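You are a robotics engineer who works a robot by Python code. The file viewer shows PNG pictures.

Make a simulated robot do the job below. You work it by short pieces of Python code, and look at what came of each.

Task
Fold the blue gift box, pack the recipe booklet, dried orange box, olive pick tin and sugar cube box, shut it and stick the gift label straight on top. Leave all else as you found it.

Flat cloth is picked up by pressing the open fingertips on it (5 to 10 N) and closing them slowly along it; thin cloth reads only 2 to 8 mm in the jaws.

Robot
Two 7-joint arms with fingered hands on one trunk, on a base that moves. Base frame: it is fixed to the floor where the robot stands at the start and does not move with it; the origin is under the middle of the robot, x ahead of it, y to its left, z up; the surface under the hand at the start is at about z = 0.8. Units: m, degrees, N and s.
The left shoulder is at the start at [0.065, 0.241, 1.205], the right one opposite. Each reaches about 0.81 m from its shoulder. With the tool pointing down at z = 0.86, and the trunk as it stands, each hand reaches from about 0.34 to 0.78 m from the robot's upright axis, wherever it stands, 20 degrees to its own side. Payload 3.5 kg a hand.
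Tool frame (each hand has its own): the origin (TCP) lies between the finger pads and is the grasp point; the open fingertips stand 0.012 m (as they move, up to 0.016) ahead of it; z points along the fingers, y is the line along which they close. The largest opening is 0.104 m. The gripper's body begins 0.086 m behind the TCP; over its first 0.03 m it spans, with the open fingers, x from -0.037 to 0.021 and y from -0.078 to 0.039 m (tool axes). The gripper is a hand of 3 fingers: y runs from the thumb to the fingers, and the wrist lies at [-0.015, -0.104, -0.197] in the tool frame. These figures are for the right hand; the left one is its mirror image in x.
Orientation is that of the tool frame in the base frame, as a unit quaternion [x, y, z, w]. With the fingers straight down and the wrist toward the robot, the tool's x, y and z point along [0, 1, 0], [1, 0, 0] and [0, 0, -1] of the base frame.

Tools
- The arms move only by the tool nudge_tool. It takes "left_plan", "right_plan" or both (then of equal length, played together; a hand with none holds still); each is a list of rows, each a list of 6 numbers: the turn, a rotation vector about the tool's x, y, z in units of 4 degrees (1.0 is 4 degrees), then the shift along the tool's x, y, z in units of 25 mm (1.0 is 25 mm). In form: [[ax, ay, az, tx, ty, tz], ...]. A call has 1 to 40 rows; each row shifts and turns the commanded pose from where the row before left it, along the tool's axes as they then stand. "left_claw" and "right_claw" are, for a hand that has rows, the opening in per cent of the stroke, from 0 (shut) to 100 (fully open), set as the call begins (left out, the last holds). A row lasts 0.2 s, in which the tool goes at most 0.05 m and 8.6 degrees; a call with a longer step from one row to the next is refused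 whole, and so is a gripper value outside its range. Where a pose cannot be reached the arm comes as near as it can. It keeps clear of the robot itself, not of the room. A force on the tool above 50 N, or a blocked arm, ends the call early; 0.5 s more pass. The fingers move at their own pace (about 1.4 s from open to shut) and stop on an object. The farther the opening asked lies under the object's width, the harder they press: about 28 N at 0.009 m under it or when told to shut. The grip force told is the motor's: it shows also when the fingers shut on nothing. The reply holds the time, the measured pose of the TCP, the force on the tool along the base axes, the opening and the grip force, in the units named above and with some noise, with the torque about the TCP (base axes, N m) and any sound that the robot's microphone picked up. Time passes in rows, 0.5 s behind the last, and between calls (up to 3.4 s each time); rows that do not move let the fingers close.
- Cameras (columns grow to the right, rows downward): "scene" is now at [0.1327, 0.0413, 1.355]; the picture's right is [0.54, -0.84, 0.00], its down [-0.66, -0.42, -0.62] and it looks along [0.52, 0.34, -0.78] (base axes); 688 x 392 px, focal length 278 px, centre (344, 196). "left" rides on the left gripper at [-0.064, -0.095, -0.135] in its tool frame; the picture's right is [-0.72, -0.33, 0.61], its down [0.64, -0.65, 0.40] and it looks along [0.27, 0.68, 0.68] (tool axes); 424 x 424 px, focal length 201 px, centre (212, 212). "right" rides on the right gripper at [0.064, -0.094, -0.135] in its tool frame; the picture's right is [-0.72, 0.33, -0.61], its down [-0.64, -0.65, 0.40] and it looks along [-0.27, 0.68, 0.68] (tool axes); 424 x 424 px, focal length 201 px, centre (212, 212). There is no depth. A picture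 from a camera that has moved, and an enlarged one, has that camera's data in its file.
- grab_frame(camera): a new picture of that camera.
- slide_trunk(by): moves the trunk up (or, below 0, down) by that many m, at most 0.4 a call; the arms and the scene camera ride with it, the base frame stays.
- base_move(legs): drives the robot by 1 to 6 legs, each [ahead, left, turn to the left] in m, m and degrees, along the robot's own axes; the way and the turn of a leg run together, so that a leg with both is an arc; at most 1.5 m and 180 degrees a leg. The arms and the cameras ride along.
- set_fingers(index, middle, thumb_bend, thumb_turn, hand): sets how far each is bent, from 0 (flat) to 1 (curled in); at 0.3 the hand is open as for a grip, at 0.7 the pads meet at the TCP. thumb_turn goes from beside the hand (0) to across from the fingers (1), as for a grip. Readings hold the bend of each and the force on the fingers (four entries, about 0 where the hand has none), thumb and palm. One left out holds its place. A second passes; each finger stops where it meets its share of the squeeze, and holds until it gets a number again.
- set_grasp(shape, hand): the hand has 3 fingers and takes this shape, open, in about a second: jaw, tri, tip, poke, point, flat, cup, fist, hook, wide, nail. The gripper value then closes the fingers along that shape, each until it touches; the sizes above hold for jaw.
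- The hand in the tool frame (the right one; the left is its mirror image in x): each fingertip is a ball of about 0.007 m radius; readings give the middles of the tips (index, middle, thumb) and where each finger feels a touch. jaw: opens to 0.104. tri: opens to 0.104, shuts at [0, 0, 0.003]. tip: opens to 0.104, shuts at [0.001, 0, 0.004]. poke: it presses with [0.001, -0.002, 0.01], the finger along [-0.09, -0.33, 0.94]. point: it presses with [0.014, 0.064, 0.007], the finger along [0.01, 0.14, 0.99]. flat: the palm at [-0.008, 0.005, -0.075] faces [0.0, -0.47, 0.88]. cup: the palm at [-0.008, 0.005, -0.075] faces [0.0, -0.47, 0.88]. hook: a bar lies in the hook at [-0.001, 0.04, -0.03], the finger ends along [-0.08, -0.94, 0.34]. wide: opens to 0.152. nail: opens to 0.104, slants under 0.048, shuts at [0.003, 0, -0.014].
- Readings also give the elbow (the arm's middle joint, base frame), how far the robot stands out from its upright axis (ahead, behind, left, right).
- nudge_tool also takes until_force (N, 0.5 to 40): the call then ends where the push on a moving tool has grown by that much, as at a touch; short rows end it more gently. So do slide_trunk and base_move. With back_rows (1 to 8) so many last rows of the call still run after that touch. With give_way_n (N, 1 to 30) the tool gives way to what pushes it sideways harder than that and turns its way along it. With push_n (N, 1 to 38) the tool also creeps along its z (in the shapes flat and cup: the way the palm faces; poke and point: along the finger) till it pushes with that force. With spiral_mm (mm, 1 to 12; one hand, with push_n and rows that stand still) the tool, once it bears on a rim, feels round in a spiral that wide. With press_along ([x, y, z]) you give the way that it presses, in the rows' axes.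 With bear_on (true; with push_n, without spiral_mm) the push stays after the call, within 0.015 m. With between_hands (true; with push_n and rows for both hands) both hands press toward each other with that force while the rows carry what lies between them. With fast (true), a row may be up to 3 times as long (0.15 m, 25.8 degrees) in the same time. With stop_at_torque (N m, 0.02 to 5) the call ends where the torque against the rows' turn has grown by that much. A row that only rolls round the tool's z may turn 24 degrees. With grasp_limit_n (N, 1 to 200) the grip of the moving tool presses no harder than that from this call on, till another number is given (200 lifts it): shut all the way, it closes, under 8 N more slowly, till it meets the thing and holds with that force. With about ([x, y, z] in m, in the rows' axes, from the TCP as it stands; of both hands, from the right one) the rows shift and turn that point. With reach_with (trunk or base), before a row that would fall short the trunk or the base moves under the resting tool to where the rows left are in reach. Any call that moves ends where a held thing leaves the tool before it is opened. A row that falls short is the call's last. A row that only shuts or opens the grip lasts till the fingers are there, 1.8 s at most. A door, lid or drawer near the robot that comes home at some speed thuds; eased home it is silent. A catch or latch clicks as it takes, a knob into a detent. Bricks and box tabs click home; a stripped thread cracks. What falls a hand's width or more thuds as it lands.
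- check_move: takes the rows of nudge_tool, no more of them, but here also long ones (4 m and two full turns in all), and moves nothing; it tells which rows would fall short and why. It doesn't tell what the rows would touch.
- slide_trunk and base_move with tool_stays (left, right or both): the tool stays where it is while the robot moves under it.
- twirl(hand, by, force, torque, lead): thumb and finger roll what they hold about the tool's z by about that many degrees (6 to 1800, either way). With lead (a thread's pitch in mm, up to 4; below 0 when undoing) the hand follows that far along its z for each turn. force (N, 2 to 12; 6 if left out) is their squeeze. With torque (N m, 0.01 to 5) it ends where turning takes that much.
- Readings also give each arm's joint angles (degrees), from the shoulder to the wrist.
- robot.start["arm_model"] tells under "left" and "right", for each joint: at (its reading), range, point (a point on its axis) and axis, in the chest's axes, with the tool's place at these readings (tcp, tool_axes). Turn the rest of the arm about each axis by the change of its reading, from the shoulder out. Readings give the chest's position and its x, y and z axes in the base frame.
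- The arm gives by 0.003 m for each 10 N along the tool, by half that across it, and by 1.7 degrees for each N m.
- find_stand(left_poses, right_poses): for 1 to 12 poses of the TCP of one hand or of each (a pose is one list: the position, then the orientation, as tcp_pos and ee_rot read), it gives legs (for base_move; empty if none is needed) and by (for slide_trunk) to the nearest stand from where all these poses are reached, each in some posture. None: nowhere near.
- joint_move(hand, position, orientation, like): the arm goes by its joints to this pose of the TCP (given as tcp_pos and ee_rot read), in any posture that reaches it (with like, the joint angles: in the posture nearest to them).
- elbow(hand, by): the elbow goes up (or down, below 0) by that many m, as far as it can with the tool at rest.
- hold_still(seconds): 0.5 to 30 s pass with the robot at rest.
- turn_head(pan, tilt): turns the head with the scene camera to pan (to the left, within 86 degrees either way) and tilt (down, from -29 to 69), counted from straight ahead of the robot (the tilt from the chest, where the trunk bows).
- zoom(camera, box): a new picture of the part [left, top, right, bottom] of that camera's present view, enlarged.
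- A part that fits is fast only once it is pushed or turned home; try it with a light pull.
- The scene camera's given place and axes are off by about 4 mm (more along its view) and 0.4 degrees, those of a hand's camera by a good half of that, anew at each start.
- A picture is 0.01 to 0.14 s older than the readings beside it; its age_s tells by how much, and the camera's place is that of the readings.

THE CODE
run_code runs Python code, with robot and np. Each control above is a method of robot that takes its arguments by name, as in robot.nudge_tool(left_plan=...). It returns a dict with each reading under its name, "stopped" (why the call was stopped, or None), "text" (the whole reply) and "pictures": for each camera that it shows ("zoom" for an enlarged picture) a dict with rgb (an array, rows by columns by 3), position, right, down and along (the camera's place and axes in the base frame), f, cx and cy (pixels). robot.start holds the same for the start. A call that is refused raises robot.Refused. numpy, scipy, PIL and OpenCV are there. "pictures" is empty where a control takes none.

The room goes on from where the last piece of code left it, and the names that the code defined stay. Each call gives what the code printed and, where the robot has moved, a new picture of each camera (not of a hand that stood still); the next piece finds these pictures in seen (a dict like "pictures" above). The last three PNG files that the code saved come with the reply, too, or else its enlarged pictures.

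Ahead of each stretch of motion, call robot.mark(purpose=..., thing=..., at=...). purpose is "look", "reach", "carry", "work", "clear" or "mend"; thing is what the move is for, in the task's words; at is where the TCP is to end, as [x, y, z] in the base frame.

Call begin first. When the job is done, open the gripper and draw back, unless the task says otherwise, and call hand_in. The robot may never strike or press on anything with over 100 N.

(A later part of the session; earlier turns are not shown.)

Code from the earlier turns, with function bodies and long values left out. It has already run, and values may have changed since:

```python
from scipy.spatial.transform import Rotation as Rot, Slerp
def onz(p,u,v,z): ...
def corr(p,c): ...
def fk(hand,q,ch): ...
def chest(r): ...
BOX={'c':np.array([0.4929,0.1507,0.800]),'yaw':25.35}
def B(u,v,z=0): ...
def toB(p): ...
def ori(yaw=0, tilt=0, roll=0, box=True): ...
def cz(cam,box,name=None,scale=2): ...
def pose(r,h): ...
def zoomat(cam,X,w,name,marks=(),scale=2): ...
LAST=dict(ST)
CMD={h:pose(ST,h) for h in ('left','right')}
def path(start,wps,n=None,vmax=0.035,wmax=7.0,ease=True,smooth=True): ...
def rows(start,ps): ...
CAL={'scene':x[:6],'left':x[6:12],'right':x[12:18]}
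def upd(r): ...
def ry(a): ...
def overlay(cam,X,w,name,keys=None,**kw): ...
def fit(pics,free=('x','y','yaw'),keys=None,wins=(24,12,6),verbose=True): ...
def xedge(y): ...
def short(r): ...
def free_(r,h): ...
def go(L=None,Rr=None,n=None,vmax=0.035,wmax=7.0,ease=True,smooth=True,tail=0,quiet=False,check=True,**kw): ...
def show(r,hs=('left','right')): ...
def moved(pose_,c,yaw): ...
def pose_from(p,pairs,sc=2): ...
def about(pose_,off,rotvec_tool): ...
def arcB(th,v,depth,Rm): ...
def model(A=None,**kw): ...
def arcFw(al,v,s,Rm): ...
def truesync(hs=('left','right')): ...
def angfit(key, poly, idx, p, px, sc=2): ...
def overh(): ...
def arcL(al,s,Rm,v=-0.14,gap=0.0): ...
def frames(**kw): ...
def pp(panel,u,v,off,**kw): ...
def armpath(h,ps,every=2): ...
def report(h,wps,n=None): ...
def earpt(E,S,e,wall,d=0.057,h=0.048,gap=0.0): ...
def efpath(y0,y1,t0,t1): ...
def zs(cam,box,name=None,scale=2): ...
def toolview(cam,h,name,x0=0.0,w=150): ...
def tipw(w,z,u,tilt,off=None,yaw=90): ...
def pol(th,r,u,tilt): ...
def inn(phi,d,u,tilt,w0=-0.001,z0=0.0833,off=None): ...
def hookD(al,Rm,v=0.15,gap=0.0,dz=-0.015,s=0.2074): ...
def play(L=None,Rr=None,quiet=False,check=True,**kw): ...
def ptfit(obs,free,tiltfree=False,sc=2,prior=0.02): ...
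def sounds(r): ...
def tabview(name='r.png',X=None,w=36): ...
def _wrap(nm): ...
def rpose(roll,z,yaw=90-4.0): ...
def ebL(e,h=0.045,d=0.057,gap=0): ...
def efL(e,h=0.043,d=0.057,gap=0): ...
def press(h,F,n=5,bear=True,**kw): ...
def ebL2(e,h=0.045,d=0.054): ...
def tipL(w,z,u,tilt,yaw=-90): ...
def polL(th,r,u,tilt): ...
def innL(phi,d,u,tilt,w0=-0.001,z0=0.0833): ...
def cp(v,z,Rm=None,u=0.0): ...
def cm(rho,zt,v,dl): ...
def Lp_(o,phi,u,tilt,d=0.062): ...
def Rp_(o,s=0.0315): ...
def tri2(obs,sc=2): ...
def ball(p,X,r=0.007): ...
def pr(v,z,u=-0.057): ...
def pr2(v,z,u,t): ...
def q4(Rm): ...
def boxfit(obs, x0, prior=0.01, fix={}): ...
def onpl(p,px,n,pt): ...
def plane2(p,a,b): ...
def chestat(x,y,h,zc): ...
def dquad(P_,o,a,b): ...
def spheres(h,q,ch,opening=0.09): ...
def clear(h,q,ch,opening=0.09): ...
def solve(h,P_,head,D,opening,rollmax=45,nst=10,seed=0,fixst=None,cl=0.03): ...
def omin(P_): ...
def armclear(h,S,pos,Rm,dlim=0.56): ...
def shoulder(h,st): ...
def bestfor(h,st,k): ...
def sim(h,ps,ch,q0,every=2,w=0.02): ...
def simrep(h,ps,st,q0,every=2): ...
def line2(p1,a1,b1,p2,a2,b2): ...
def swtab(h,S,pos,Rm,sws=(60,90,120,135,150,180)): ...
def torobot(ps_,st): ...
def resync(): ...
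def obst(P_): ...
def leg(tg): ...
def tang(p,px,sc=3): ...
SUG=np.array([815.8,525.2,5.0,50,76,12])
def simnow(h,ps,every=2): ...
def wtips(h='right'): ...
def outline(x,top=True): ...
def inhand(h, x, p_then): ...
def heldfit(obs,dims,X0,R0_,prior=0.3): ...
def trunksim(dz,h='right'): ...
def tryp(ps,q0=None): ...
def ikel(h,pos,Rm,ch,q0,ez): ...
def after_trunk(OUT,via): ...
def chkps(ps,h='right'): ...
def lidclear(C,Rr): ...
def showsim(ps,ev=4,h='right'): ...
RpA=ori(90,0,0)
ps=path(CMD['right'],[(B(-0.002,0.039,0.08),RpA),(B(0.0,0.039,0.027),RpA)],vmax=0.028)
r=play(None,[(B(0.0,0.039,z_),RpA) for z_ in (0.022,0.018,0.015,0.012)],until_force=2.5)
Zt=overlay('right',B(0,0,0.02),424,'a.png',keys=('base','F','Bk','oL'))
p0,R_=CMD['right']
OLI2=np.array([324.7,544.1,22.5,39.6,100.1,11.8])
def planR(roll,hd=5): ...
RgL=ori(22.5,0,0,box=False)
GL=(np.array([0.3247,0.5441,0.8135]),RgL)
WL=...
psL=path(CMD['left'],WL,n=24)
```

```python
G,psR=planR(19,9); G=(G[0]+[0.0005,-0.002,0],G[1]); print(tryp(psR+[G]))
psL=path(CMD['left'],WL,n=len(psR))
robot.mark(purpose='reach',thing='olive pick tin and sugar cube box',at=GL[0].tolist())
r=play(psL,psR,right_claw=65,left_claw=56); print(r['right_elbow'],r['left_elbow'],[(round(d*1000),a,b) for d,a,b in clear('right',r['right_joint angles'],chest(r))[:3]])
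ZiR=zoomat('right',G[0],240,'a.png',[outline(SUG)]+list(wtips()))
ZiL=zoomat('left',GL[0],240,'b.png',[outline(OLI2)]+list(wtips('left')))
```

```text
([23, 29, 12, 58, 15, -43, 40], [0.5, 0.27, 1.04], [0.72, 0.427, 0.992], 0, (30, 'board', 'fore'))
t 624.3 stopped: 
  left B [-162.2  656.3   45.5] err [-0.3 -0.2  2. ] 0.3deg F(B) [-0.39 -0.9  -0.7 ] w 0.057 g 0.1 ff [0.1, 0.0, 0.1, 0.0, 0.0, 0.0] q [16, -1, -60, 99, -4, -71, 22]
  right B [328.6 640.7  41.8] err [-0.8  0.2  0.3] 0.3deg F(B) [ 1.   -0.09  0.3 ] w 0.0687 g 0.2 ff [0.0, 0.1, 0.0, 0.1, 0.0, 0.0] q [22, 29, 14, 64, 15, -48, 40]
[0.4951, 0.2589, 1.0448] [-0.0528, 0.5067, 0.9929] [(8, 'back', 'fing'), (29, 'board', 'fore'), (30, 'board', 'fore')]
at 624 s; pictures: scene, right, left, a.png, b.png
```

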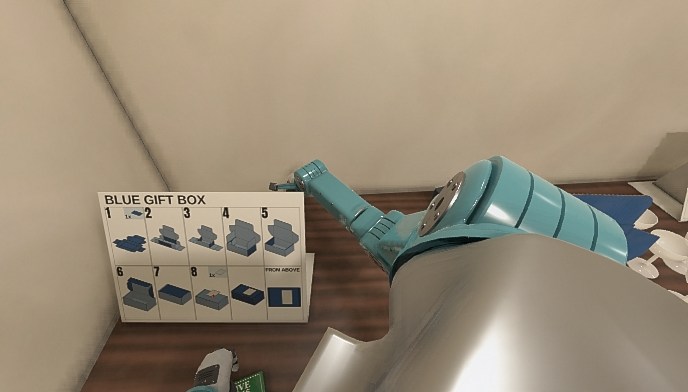

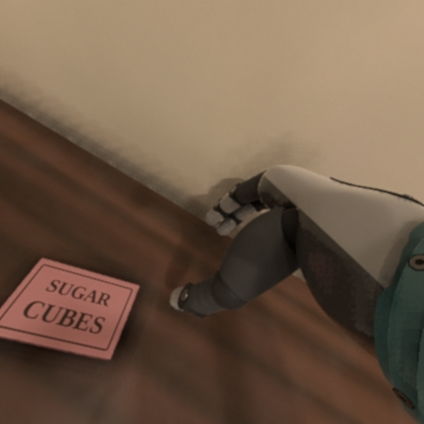

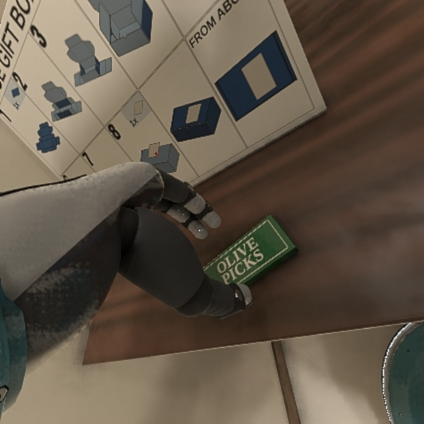

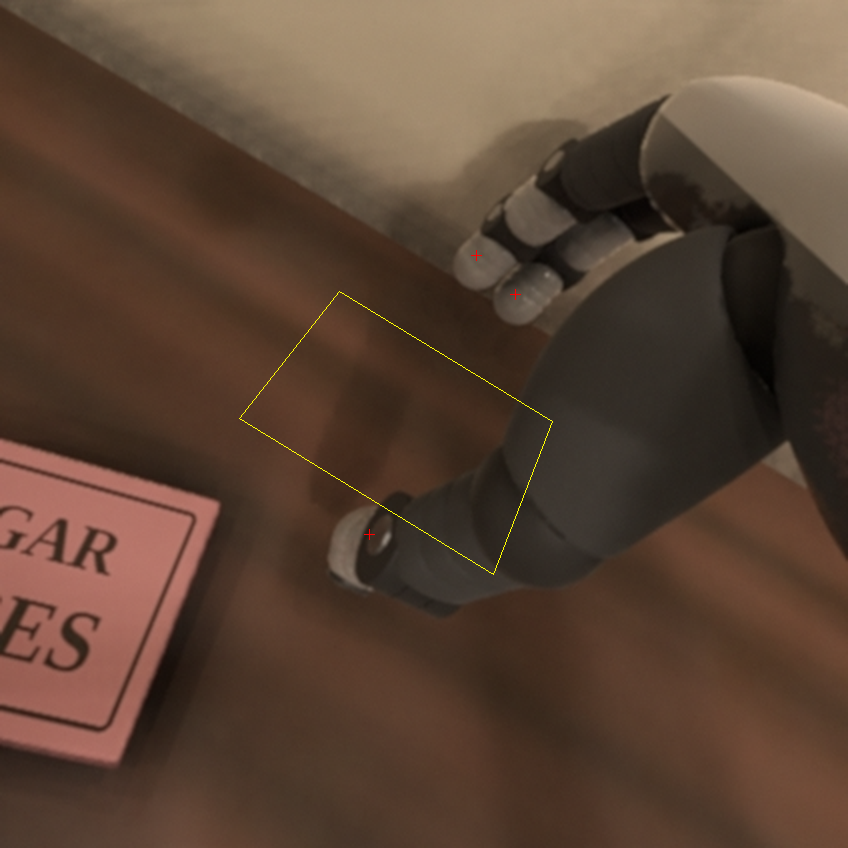

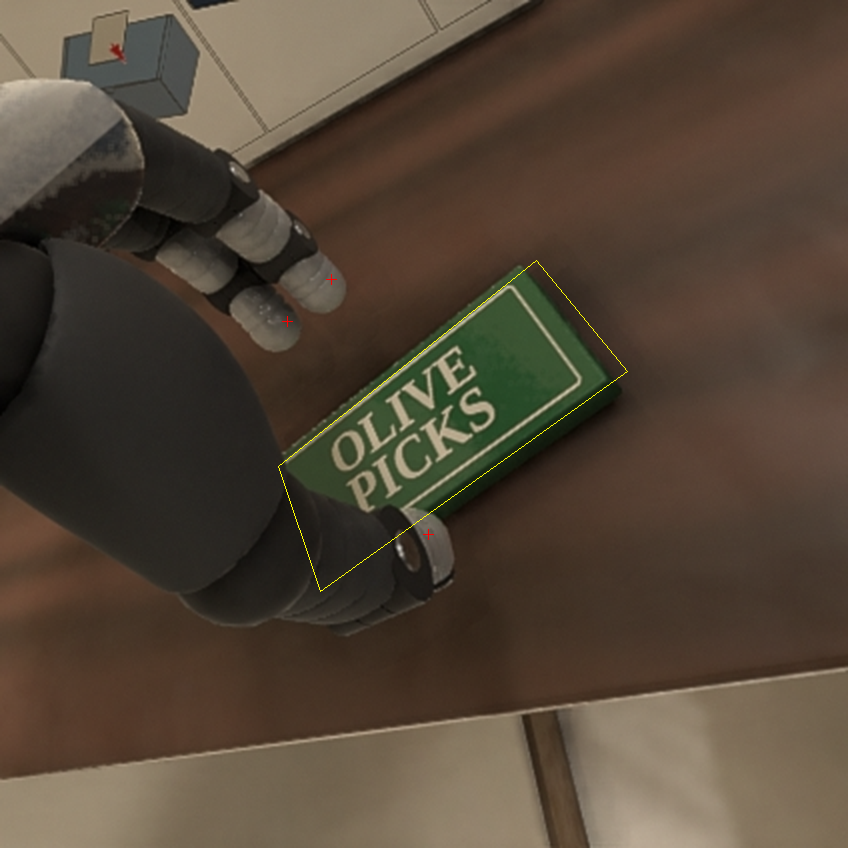

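```python
pr_=corr(seen['right'],CAL['right']); Pn,Rn=pose(LAST,'right')
def camat(P_,R_):
    p=dict(pr_); p['position']=P_+R_@(Rn.T@(np.array(pr_['position'])-Pn))
    for k in('right','down','along'): p[k]=R_@(Rn.T@np.array(pr_[k]))
    return p
for t_,P_,R_,px in ((564,[0.785,0.59,0.9005],ori(10.8,0,36,box=False),(262,308)),(567,[0.7855,0.5908,1.0802],ori(10.8,0,36,box=False),(235,341)),(586,[0.775,0.58,1.109],ori(80,12,0,box=False),(93,375)),(590,[0.7748,0.5794,0.9303],ori(80,12,0,box=False),(152,358)),(593,[0.7445,0.6478,0.8443],ori(85,13,0,box=False),(143,355)),(599,[0.751,0.565,0.7744],ori(85,13,-4,box=False),(225,220)),(602,[0.756,0.668,0.849],ori(88.6,0,3,box=False),(97,362)),(611,[0.7774,0.5922,1.0508],ori(70,0,8,box=False),(108,307))):
    print(t_,np.round(onz(camat(np.array(P_),R_),px[0],px[1],0.8115),3))
Zsu=cz('right',[0,230,160,390],'a.png')
```

```text
564 [0.807 0.52  0.812]
567 [0.812 0.526 0.812]
586 [0.814 0.525 0.811]
590 [0.812 0.523 0.812]
593 [0.736 0.571 0.812]
599 [0.737 0.564 0.812]
602 [0.733 0.573 0.812]
611 [0.736 0.574 0.812]
at 624 s; pictures: a.png
```

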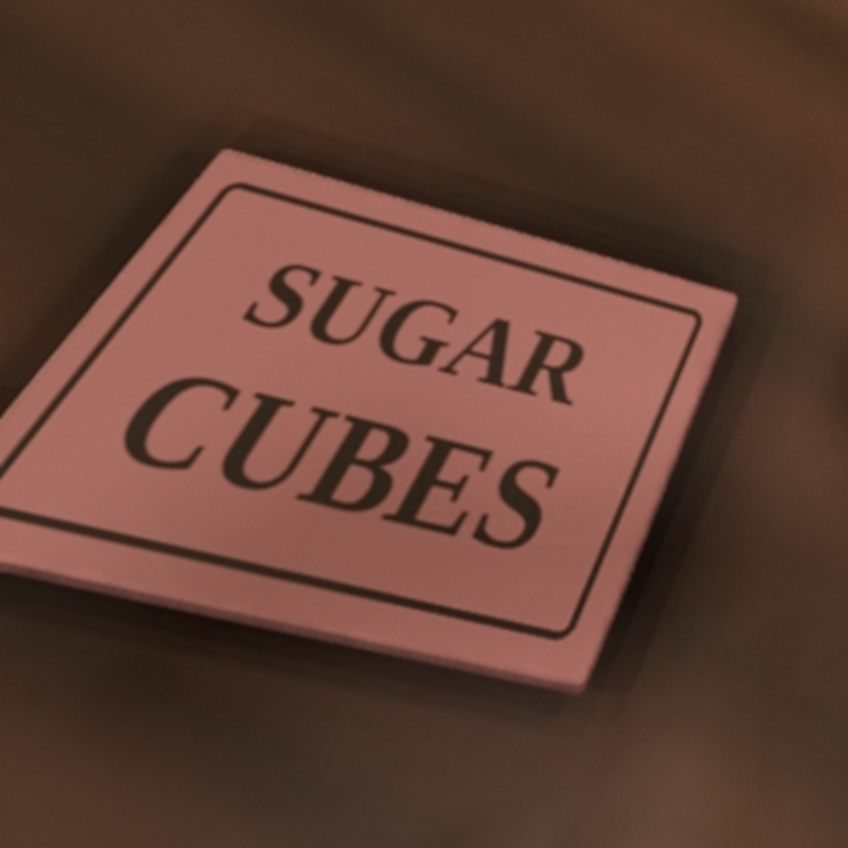

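```python
SUG3=boxfit([(Zsu,(1,1,1),(224,148)),(Zsu,(1,-1,1),(739,293)),(Zsu,(-1,-1,1),(585,684))],[735,572,25,50,76,12],fix=('a','b','h'))
OLI3=boxfit([(ZiL,(1,-1,1),(521,265)),(ZiL,(-1,-1,1),(612,379)),(ZiL,(-1,-1,0),(621,394))],OLI2,fix=('a','b','h'))
ch=chest(LAST); cS=np.array([SUG3[0]/1000,SUG3[1]/1000,0.8135])
for hd,rl in ((0,15),(0,22),(0,30),(10,15),(10,22),(15,12),(90,-15),(90,-22),(80,-10),(75,-5),(70,0)):
    Rg=ori(SUG3[2]+hd,0,rl,box=False); off=-0.008*np.array([-np.sin(np.radians(SUG3[2])),np.cos(np.radians(SUG3[2])),0]) if hd<45 else 0
    ps=path(CMD['right'],[(cS+off+[0,0,0.025],Rg),(cS+off,Rg)]); print(hd,rl,tryp(ps))
```

```text
{'x': 732.4, 'y': 577.3, 'yaw': 20.1, 'a': 50.1, 'b': 76.0, 'h': 12.0} [0, 0, 0, 2, 0, -2]
{'x': 325.3, 'y': 549.1, 'yaw': 21.3, 'a': 39.6, 'b': 100.1, 'h': 11.8} [1, 1, -5, 0, 2, -1]
0 15 ([19, 24, 6, 71, 13, -51, 38], [0.47, 0.27, 1.03], [0.66, 0.472, 1.0], 0, (-21, 'board', 'fore'))
0 22 ([17, 25, 9, 70, 21, -46, 35], [0.47, 0.25, 1.03], [0.667, 0.451, 0.991], 0, (-7, 'board', 'fore'))
0 30 ([15, 26, 11, 68, 33, -40, 30], [0.47, 0.24, 1.03], [0.675, 0.429, 0.977], 0, (9, 'board', 'fore'))
10 15 ([20, 28, 4, 68, 25, -48, 25], [0.49, 0.26, 1.04], [0.678, 0.461, 1.0], 0, (-6, 'board', 'fore'))
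10 22 ([19, 29, 6, 66, 36, -44, 19], [0.49, 0.25, 1.04], [0.689, 0.441, 0.991], 0, (8, 'board', 'fore'))
15 12 ([21, 30, 2, 67, 28, -49, 19], [0.5, 0.26, 1.04], [0.682, 0.464, 1.003], 0, (-6, 'board', 'fore'))
90 -15 ([34, 39, -17, 48, 76, -52, -82], [0.54, 0.28, 1.09], [0.734, 0.467, 1.008], 0, (18, 'board', 'fore'))
90 -22 ([28, 43, -22, 57, 77, -42, -78], [0.54, 0.25, 1.09], [0.712, 0.459, 1.002], 0, (20, 'board', 'fore'))
80 -10 ([34, 38, -15, 49, 71, -51, -68], [0.54, 0.28, 1.09], [0.732, 0.471, 1.01], 0, (14, 'board', 'fore'))
75 -5 ([36, 36, -12, 45, 69, -54, -64], [0.54, 0.29, 1.09], [0.74, 0.473, 1.011], 0, (10, 'board', 'fore'))
70 0 ([38, 35, -10, 40, 68, -56, -61], [0.54, 0.31, 1.09], [0.748, 0.473, 1.011], 0, (8, 'board', 'fore'))
at 624 s; pictures: none, as the robot has not moved
```

```python
P_,R_=pose(LAST,'right'); q_now=np.array(LAST['right_joint angles'])
for de in (0,0.05,0.09):
    q0=ikel('right',P_,R_,ch,q_now,LAST['right_elbow'][2]+de); print('elbow',np.round(fk('right',q0,ch)[2][3],2),np.round(q0))
    for hd,rl in ((0,22),(0,30),(8,24),(8,32),(0,40),(90,-18)):
        Rg=ori(SUG3[2]+hd,0,rl,box=False); off=-0.01*np.array([-np.sin(np.radians(SUG3[2])),np.cos(np.radians(SUG3[2])),0]) if hd<45 else 0
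        ps=path(CMD['right'],[(cS+off+[0,0,0.025],Rg),(cS+off,Rg)]); print('   ',hd,rl,tryp(ps,q0))
```

```text
elbow [0.5  0.26 1.04] [ 22.  29.  13.  65.  15. -49.  40.]
    0 22 ([17, 25, 9, 71, 21, -46, 35], [0.47, 0.25, 1.03], [0.668, 0.449, 0.991], 0, (-5, 'board', 'fore'))
    0 30 ([15, 26, 11, 68, 33, -40, 30], [0.47, 0.24, 1.03], [0.676, 0.427, 0.977], 0, (11, 'board', 'fore'))
    8 24 ([18, 29, 7, 66, 37, -43, 21], [0.49, 0.25, 1.04], [0.688, 0.436, 0.988], 0, (10, 'board', 'fore'))
    8 32 ([17, 29, 10, 62, 50, -40, 12], [0.49, 0.24, 1.04], [0.699, 0.415, 0.973], 0, (21, 'board', 'fore'))
    0 40 ([13, 27, 12, 64, 53, -33, 17], [0.47, 0.23, 1.03], [0.685, 0.402, 0.955], 0, (23, 'board', 'fore'))
    90 -18 ([31, 40, -19, 53, 77, -47, -80], [0.54, 0.27, 1.09], [0.725, 0.463, 1.006], 0, (20, 'board', 'fore'))
elbow [0.55 0.22 1.09] [ 23.  48. -19.  65.  27. -42.  67.]
    0 22 ([20, 44, -23, 71, 28, -37, 64], [0.53, 0.22, 1.08], [0.668, 0.449, 0.991], 0, (4, 'board', 'fore'))
    0 30 ([17, 46, -22, 68, 37, -27, 61], [0.53, 0.21, 1.08], [0.676, 0.427, 0.977], 0, (21, 'board', 'fore'))
    8 24 ([22, 48, -27, 66, 46, -29, 47], [0.55, 0.22, 1.09], [0.688, 0.436, 0.988], 0, (18, 'board', 'fore'))
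    8 32 ([21, 49, -28, 62, 65, -21, 34], [0.55, 0.21, 1.09], [0.699, 0.415, 0.973], 0, (31, 'board', 'fore'))
    0 40 ([18, 50, -31, 64, 57, -12, 55], [0.54, 0.2, 1.09], [0.685, 0.402, 0.955], 0, (33, 'board', 'fore'))
    90 -18 ([38, 48, -43, 53, 96, -37, -79], [0.57, 0.26, 1.12], [0.725, 0.463, 1.006], 0, (24, 'board', 'fore'))
elbow [0.58 0.22 1.13] [ 32.  57. -45.  65.  32. -36.  83.]
    0 22 ([29, 54, -46, 71, 29, -31, 82], [0.57, 0.22, 1.11], [0.668, 0.449, 0.991], 0, (5, 'board', 'fore'))
    0 30 ([26, 54, -45, 68, 32, -21, 84], [0.56, 0.21, 1.11], [0.676, 0.427, 0.977], 0, (22, 'board', 'fore'))
    8 24 ([33, 56, -53, 66, 45, -21, 66], [0.57, 0.22, 1.13], [0.688, 0.436, 0.988], 0, (19, 'board', 'fore'))
    8 32 ([38, 58, -66, 62, 64, -8, 60], [0.58, 0.22, 1.14], [0.699, 0.415, 0.973], 0, (32, 'board', 'fore'))
    0 40 ([25, 55, -49, 64, 36, -6, 87], [0.56, 0.21, 1.11], [0.685, 0.402, 0.955], 0, (34, 'board', 'fore'))
    90 -18 ([44, 51, -58, 53, 107, -32, -81], [0.58, 0.26, 1.13], [0.725, 0.463, 1.006], 0, (26, 'board', 'fore'))
at 624 s; pictures: none, as the robot has not moved
```

```python
RgS=ori(SUG3[2]+90,0,-17,box=False); GS=(np.array([SUG3[0]/1000-0.0005,SUG3[1]/1000,0.8135]),RgS)
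psR=path(CMD['right'],[(np.array([0.775,0.545,0.858]),ori(60,0,2,box=False)),(GS[0]+[0,0,0.028],RgS)],wmax=7.6); print(len(psR),tryp(psR+[GS]))
RgL=ori(21.8,0,0,box=False); GL=(np.array([0.3253,0.5485,0.8127]),RgL)
psL=[CMD['left']]*(len(psR)-6)+path(CMD['left'],[(GL[0]+[0,0,0.015],RgL),GL],n=6)
robot.mark(purpose='mend',thing='sugar cube box',at=GS[0].tolist())
r=play(psL,psR,right_claw=90); print(r['right_elbow'],wtips('left'),r.get('left_touch'),[(round(d*1000),a,b) for d,a,b in clear('right',r['right_joint angles'],chest(r))[:2]])
ZiR=zoomat('right',GS[0],260,'a.png',[outline(SUG3)]+list(wtips()))
```

```text
18 ([31, 37, -11, 51, 71, -52, -82], [0.53, 0.28, 1.08], [0.727, 0.464, 1.007], 0, (17, 'board', 'fore'))
t 628.4 stopped: 
  left B [-161.7  660.9   11.9] err [-0.3 -0.  -0.8] 0.5deg F(B) [0.9  0.01 0.4 ] w 0.057 g 0.0 ff [0.0, 0.0, 0.1, 0.0, 0.0, 0.0] q [16, -1, -60, 93, -4, -65, 22]
  right B [243.2 694.9  41.3] err [-1.7  1.1 -0.2] 0.1deg F(B) [-0.1  0.2  0.3] w 0.0964 g 0.1 ff [0.1, 0.0, 0.1, 0.0, 0.1, 0.0] q [30, 40, -11, 58, 70, -54, -76]
[0.5411, 0.265, 1.0829] [[0.3612 0.5568 0.808 ]
 [0.3537 0.5729 0.808 ]
 [0.2913 0.5346 0.809 ]] None [(16, 'board', 'fore'), (20, 'board', 'fore')]
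at 628 s; pictures: scene, right, left, a.png
```

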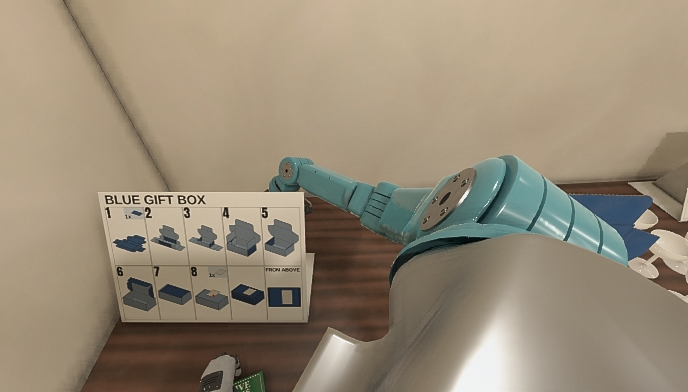

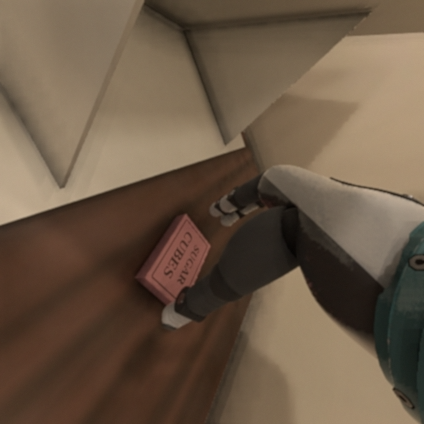

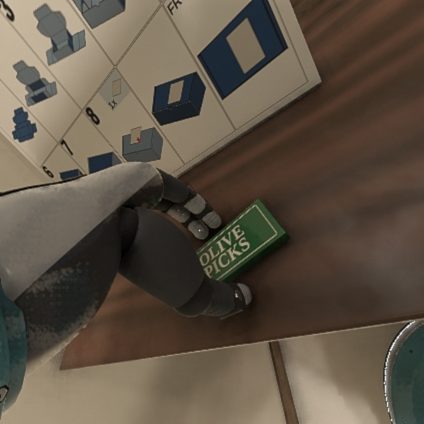

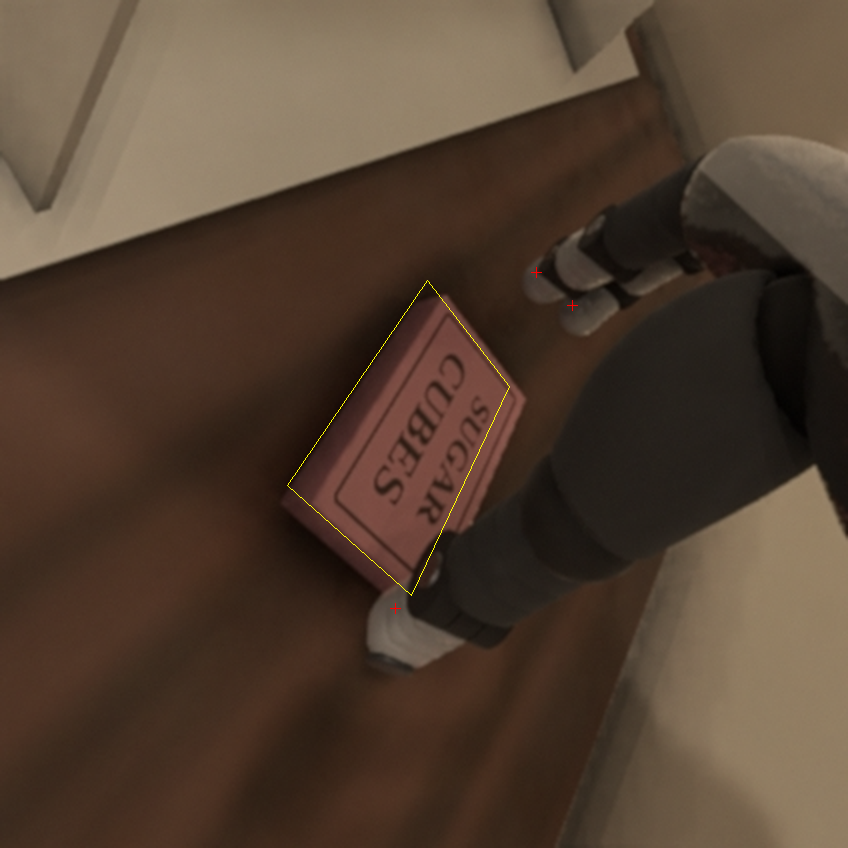

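```python
SUG4=boxfit([(ZiR,(-1,1,1),(444,293)),(ZiR,(1,1,1),(525,398)),(ZiR,(-1,-1,1),(310,503)),(ZiR,(-1,-1,0),(281,500))],SUG3,fix=('a','b','h'))
cS=(SUG4[:2]*0.7+SUG3[:2]*0.3)/1000
GS=(np.array([cS[0],cS[1],0.8135]),RgS)
psR=path(CMD['right'],[(GS[0]+[0,0,0.016],RgS),GS],n=5); print(tryp(psR))
r=play([CMD['left']]*5,psR,left_claw=22,grasp_limit_n=12); print(wtips(),r.get('right_touch'),r.get('left_touch'))
r=upd(robot.nudge_tool(right_plan=[[0.]*6]*2,right_claw=55,grasp_limit_n=12)); show(r); print(wtips(),r['right_fingertips'],r.get('right_touch'),r['left_fingertips'],r.get('left_touch'))
PS_=pose(LAST,'right'); PL_=pose(LAST,'left')
ZiR=zoomat('right',GS[0],260,'a.png',[outline(SUG4)]); ZiL=zoomat('left',GL[0],240,'b.png',[outline(OLI3)])
```

```text
{'x': 739.1, 'y': 580.7, 'yaw': 20.0, 'a': 50.2, 'b': 76.1, 'h': 12.1} [-2, 3, -3, 0, 1, -3, 1, 1]
([33, 37, -12, 48, 72, -52, -84], [0.54, 0.28, 1.08], [0.732, 0.467, 1.007], 0, (16, 'board', 'fore'))
t 629.8 stopped: 
  left B [-161.7  660.9   12.1] err [-0.3 -0.  -0.6] 0.5deg F(B) [0.2 0.1 0.3] w 0.0337 g 11.7 ff [7.1, 4.3, 0.0, 0.1, 11.4, 0.0] q [16, -1, -60, 93, -4, -65, 22]
  right B [249.3 697.9  14. ] err [-0.8  1.7  0.5] 0.2deg F(B) [-0.4 -0.2 -0.7] w 0.0964 g 0.1 ff [0.0, 0.0, 0.0, 0.1, 0.0, 0.0] q [33, 36, -11, 48, 72, -52, -84]
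[[0.7132 0.6302 0.8087]
 [0.7284 0.6359 0.8137]
 [0.7559 0.5302 0.8111]] None [[-0.0063, 0.019, 0.0039], [0.0104, 0.0193, 0.0044], [0.0003, -0.0208, 0.003]]
t 631.0 stopped: 
  left B [-161.7  661.    12.1] err [-0.3  0.1 -0.6] 0.6deg Fmean(B) [0.17 0.02 0.05] w 0.0332 g 11.8 ff [7.1, 4.4, 0.0, 0.0, 11.4, 0.1] q [16, -1, -60, 93, -4, -65, 22]
  right B [249.2 697.9  14.2] err [-0.9  1.7  0.7] 0.2deg Fmean(B) [ 0.13 -0.14  0.03] w 0.0737 g 12.1 ff [6.0, 4.3, 0.0, 0.1, 9.6, 0.0] q [33, 36, -11, 48, 72, -52, -84]
[[0.7174 0.6211 0.8078]
 [0.7317 0.6266 0.8136]
 [0.7504 0.5425 0.8113]] [[0.0056, 0.0438, 0.005], [-0.0108, 0.044, 0.0039], [0.001, -0.0414, 0.0027]] [[0.0066, 0.0405, 0.0056], [-0.0114, 0.0389, 0.0037], [-0.0001, -0.0356, 0.0034]] [[-0.006, 0.0244, 0.0036], [0.0105, 0.0236, 0.004], [-0.0006, -0.0264, 0.0026]] [[-0.0066, 0.0197, 0.0038], [0.0109, 0.0192, 0.0039], [-0.0005, -0.0213, 0.0037]]
at 631 s; pictures: scene, right, left, a.png, b.png
```

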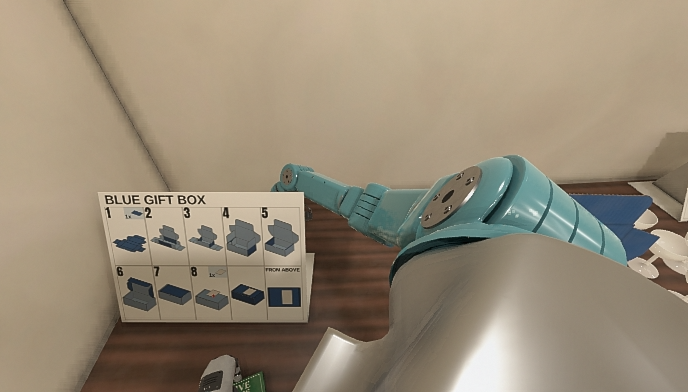

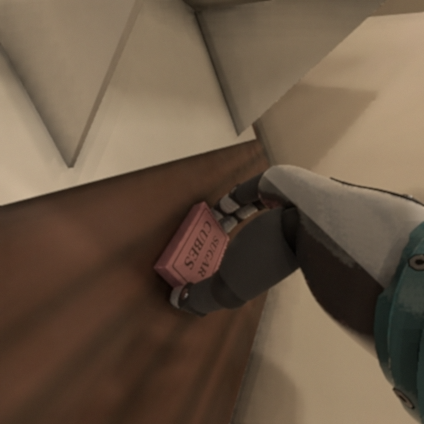

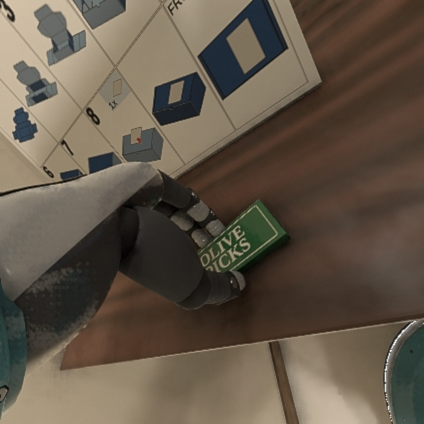

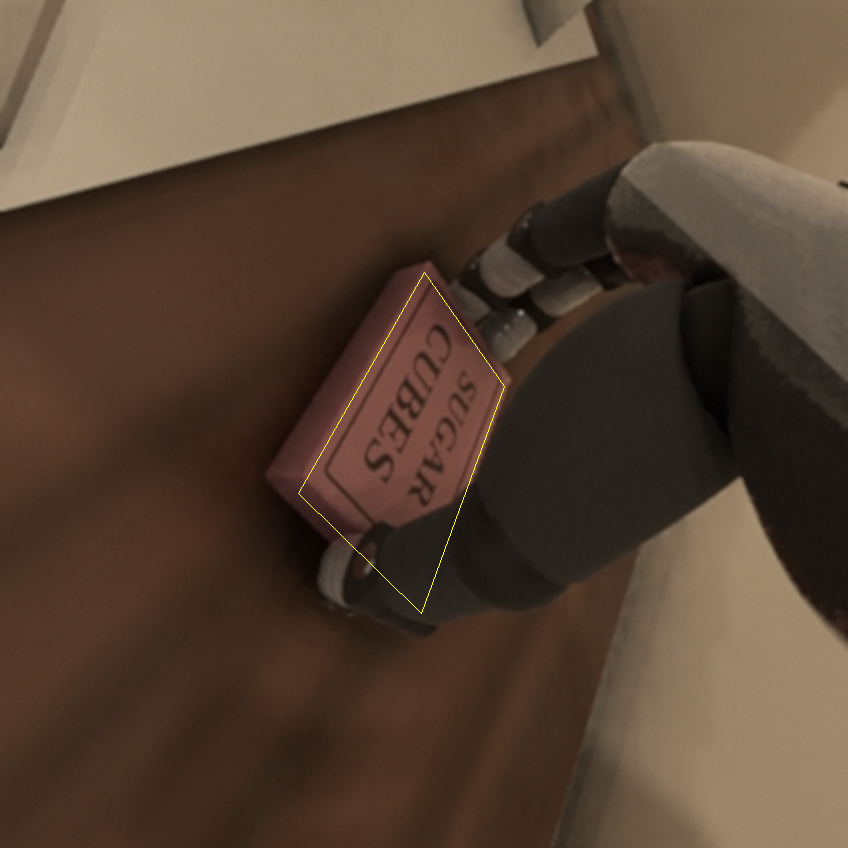

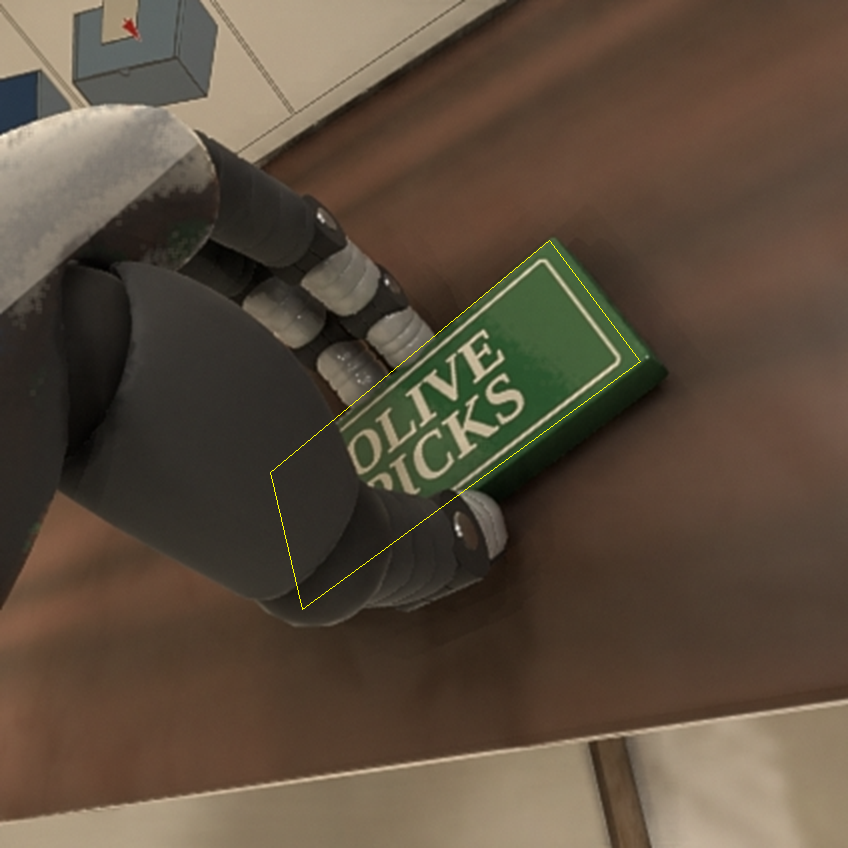

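```python
st=LAST['robot x, y, heading']
def toworld(p_,R_,st):
    Rz=Rot.from_euler('z',st[2],degrees=True).as_matrix(); return (Rz@np.array(p_)+[st[0],st[1],0],Rz@R_)
CL=toworld([0.40,-0.02,0.97],ori(-75,0,0,box=False),st); CR=toworld([0.53,-0.30,1.21],ori(5,0,-10,box=False),st); print(CL[0],CR[0])
p0,R_=CMD['right']
psR=path(CMD['right'],[(p0+[0.012,-0.012,0.025],R_),(np.array([0.765,0.52,0.93]),ori(100,0,-14,box=False)),(np.array([0.745,0.54,1.12]),ori(85,0,-10,box=False)),CR],vmax=0.04)
pl0,RL_=CMD['left']
psL=path(CMD['left'],[(pl0+[0,0,0.04],RL_),CL],n=len(psR))
print(len(psR),robot.check_move(left_plan=rows(CMD['left'],psL),right_plan=rows(CMD['right'],psR))['text'][:200])
ch=chest(LAST); print(tryp(psR)); showsim(psR,4)
qR=sim('right',psR,ch,LAST['right_joint angles'],1)[-1][0]; qL=sim('left',psL,ch,LAST['left_joint angles'],1)[-1][0]
def arcstates(lg,n=16):
    x,y,h=LAST['robot x, y, heading']; out=[]
    for t in np.linspace(0,1,n):
        th=np.radians(lg[2])*t; V=np.array([[np.sin(th),-(1-np.cos(th))],[1-np.cos(th),np.sin(th)]])/np.radians(lg[2])
        d=Rot.from_euler('z',h,degrees=True).apply(np.r_[V@np.array(lg[:2]),0]); out.append((x+d[0],y+d[1],h+lg[2]*t))
    return out
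lg=leg((0.0,-0.112,0)); print(lg)
for h,q in(('right',qR),('left',qL)):
    w=[]
    for s_ in arcstates(lg):
        c_=chestat(*s_,1.286); C,Rr,N,_,_=spheres(h,q,c_); w.append((round(lidclear(C,Rr).min()*1000),round((omin(C)-Rr).min()*1000)))
    print(h,w)
print('D',[round(xedge(s_[1])-s_[0],3) for s_ in arcstates(lg)])
```

```text
[0.27309503 0.65496218 0.97      ] [0.58165049 0.64529114 1.21      ]
17 every row is in reach
left fingertips at the last pose, as now bent (base frame): [[0.295, 0.645, 0.967], [0.299, 0.662, 0.967], [0.248, 0.661, 0.968]]
right fingertips at the last pose, as now bent (
([86, 51, -56, 104, 60, -96, 34], [0.6, 0.32, 1.27], [0.525, 0.555, 1.407], 0, (22, 'board', 'fore'))
    [0.74 0.57 0.83] [ 32  38 -11  51  72 -54 -83] [0.54 0.28 1.09] [0.74 0.46 1.02] 0 177 upper
    [0.76 0.52 0.94] [ 22  54  -3  76  71 -63 -53] [0.57 0.2  1.12] [0.75 0.41 1.14] 0 128 upper
    [0.75 0.53 1.09] [ 37  63  -8  89  69 -77 -25] [0.6  0.21 1.18] [0.73 0.43 1.29] 0 177 upper
    [0.69 0.57 1.17] [ 60  61 -26  98  63 -89   2] [0.61 0.25 1.22] [0.65 0.48 1.37] 0 234 upper
    [0.58 0.65 1.21] [ 86  51 -56 104  60 -96  34] [0.6  0.32 1.27] [0.53 0.56 1.41] 0 308 upper
worst (np.float64(0.128), 'upper', 3)
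[-0.2988929483111388, -0.33342444134797056, -63.3]
right [(312, 159), (263, 159), (213, 158), (170, 161), (139, 178), (118, 169), (115, 166), (115, 168), (117, 176), (135, 189), (136, 208), (130, 233), (126, 263), (147, 298), (178, 338), (219, 382)]
left [(622, 68), (566, 88), (508, 110), (451, 124), (393, 105), (334, 95), (276, 116), (219, 150), (164, 179), (114, 212), (78, 243), (76, 275), (85, 293), (99, 294), (115, 303), (133, 319)]
D [np.float64(0.202), np.float64(0.195), np.float64(0.19), np.float64(0.188), np.float64(0.187), np.float64(0.189), np.float64(0.193), np.float64(0.199), np.float64(0.207), np.float64(0.217), np.float64(0.229), np.float64(0.244), np.float64(0.26), np.float64(0.278), np.float64(0.298), np.float64(0.319)]
at 631 s; pictures: scene
```

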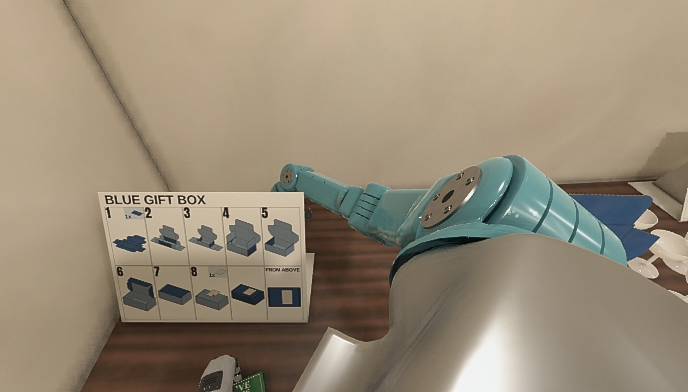

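```python
robot.mark(purpose='carry',thing='olive pick tin and sugar cube box',at=B(0.012,-0.045,0.025).tolist())
r=play(psL,psR); print(r['right_elbow'],r['right_fingertips'],r.get('right_touch'),r['left_fingertips'],r.get('left_touch'))
```

```text
t 634.9 stopped: 
  left B [-214.1  768.5  170.7] err [0.6 1.6 0.7] 0.2deg F(B) [-0.2  0.2 -0.4] w 0.0329 g 11.8 ff [6.6, 4.6, 0.0, 0.1, 11.1, 0.0] q [41, 16, -48, 107, 51, -82, -14]
  right B [ 93.1 759.9 409. ] err [-0.8 -0.4 -1. ] 0.3deg F(B) [-0.29 -1.3  -0.9 ] w 0.0706 g 12.2 ff [5.6, 4.6, 0.0, 0.1, 10.2, 0.0] q [75, 43, -38, 104, 50, -105, 27]
[0.5886, 0.3492, 1.2292] [[0.0062, 0.0433, 0.004], [-0.0117, 0.0434, 0.0047], [0.0003, -0.0421, 0.004]] [[0.0059, 0.0388, 0.004], [-0.0108, 0.0384, 0.004], [-0.0002, -0.0361, 0.0025]] [[-0.0053, 0.0235, 0.0039], [0.0105, 0.0236, 0.004], [0.0011, -0.0266, 0.003]] [[-0.0066, 0.0193, 0.0041], [0.0121, 0.0183, 0.0044], [0.0013, -0.0208, 0.0029]]
at 635 s; pictures: scene, right, left
```

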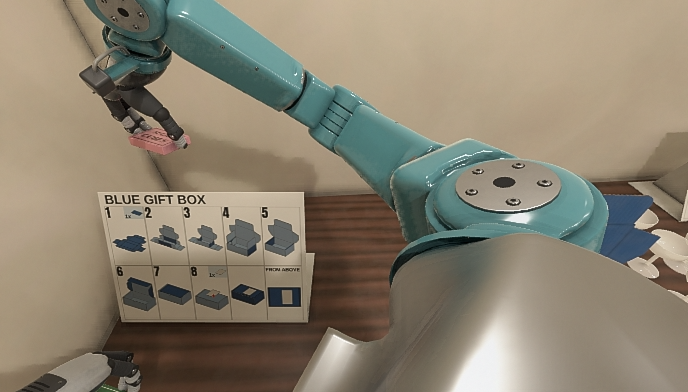

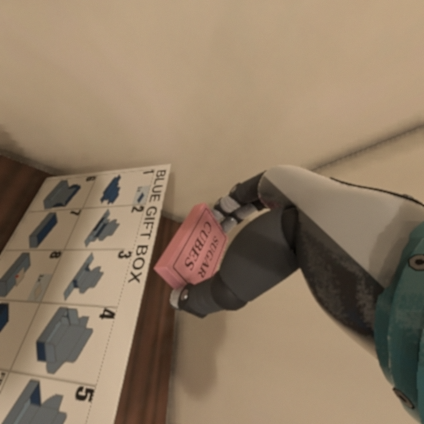

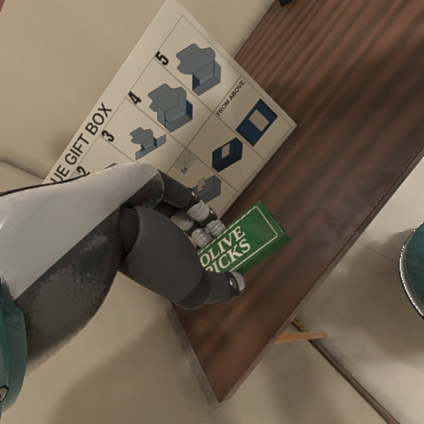

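```python
lg=leg((0.0,-0.112,0))
r=upd(robot.base_move(legs=[lg])); print(r['time_s'],r['stopped'],r['robot x, y, heading'],r['right_tcp_pos'],r['left_tcp_pos'],r['right_gripper_width'],r['left_gripper_width'])
r=upd(robot.turn_head(pan=0,tilt=48)); resync()
Zs=cz('scene',[200,100,520,282.3],'a.png')
```

```text
638.4 None [0.0019, -0.1164, -0.8] [0.5319, -0.4159, 1.2103] [0.4038, -0.1346, 0.9712] 0.0703 0.0328
at 640 s; pictures: scene, right, left, a.png
```

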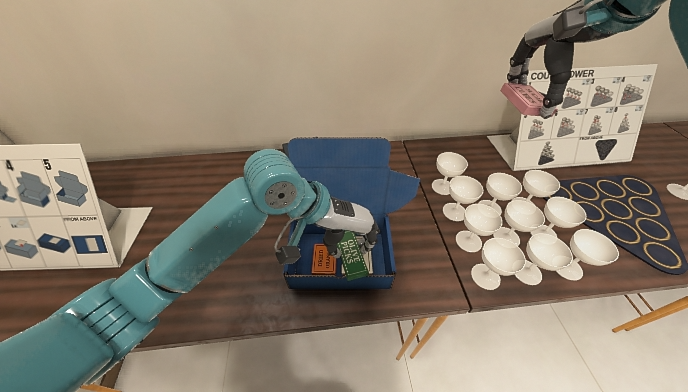

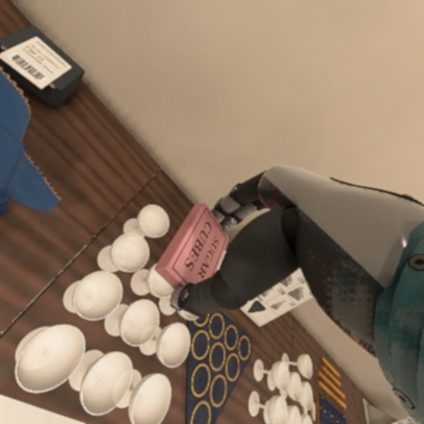

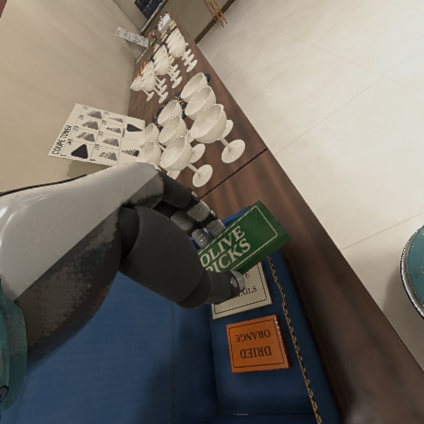

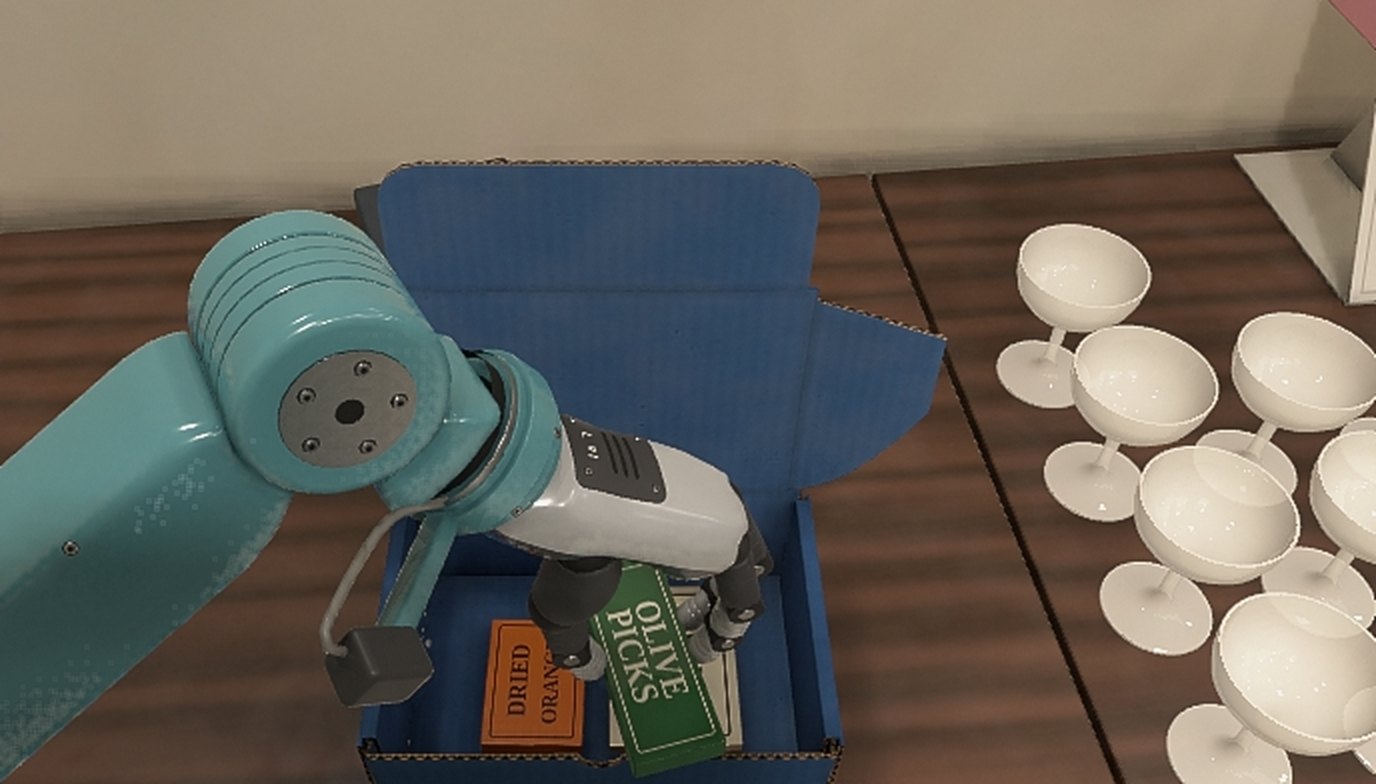

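```python
ZLAB1=cz('right',[0,15,100,115],'b.png')
Zs2=cz('scene',[260,200,430,296.9],'a.png')
Zl=cz('left',[170,220,374,424],'c.png')
```

```text
at 640 s; pictures: b.png, a.png, c.png
```

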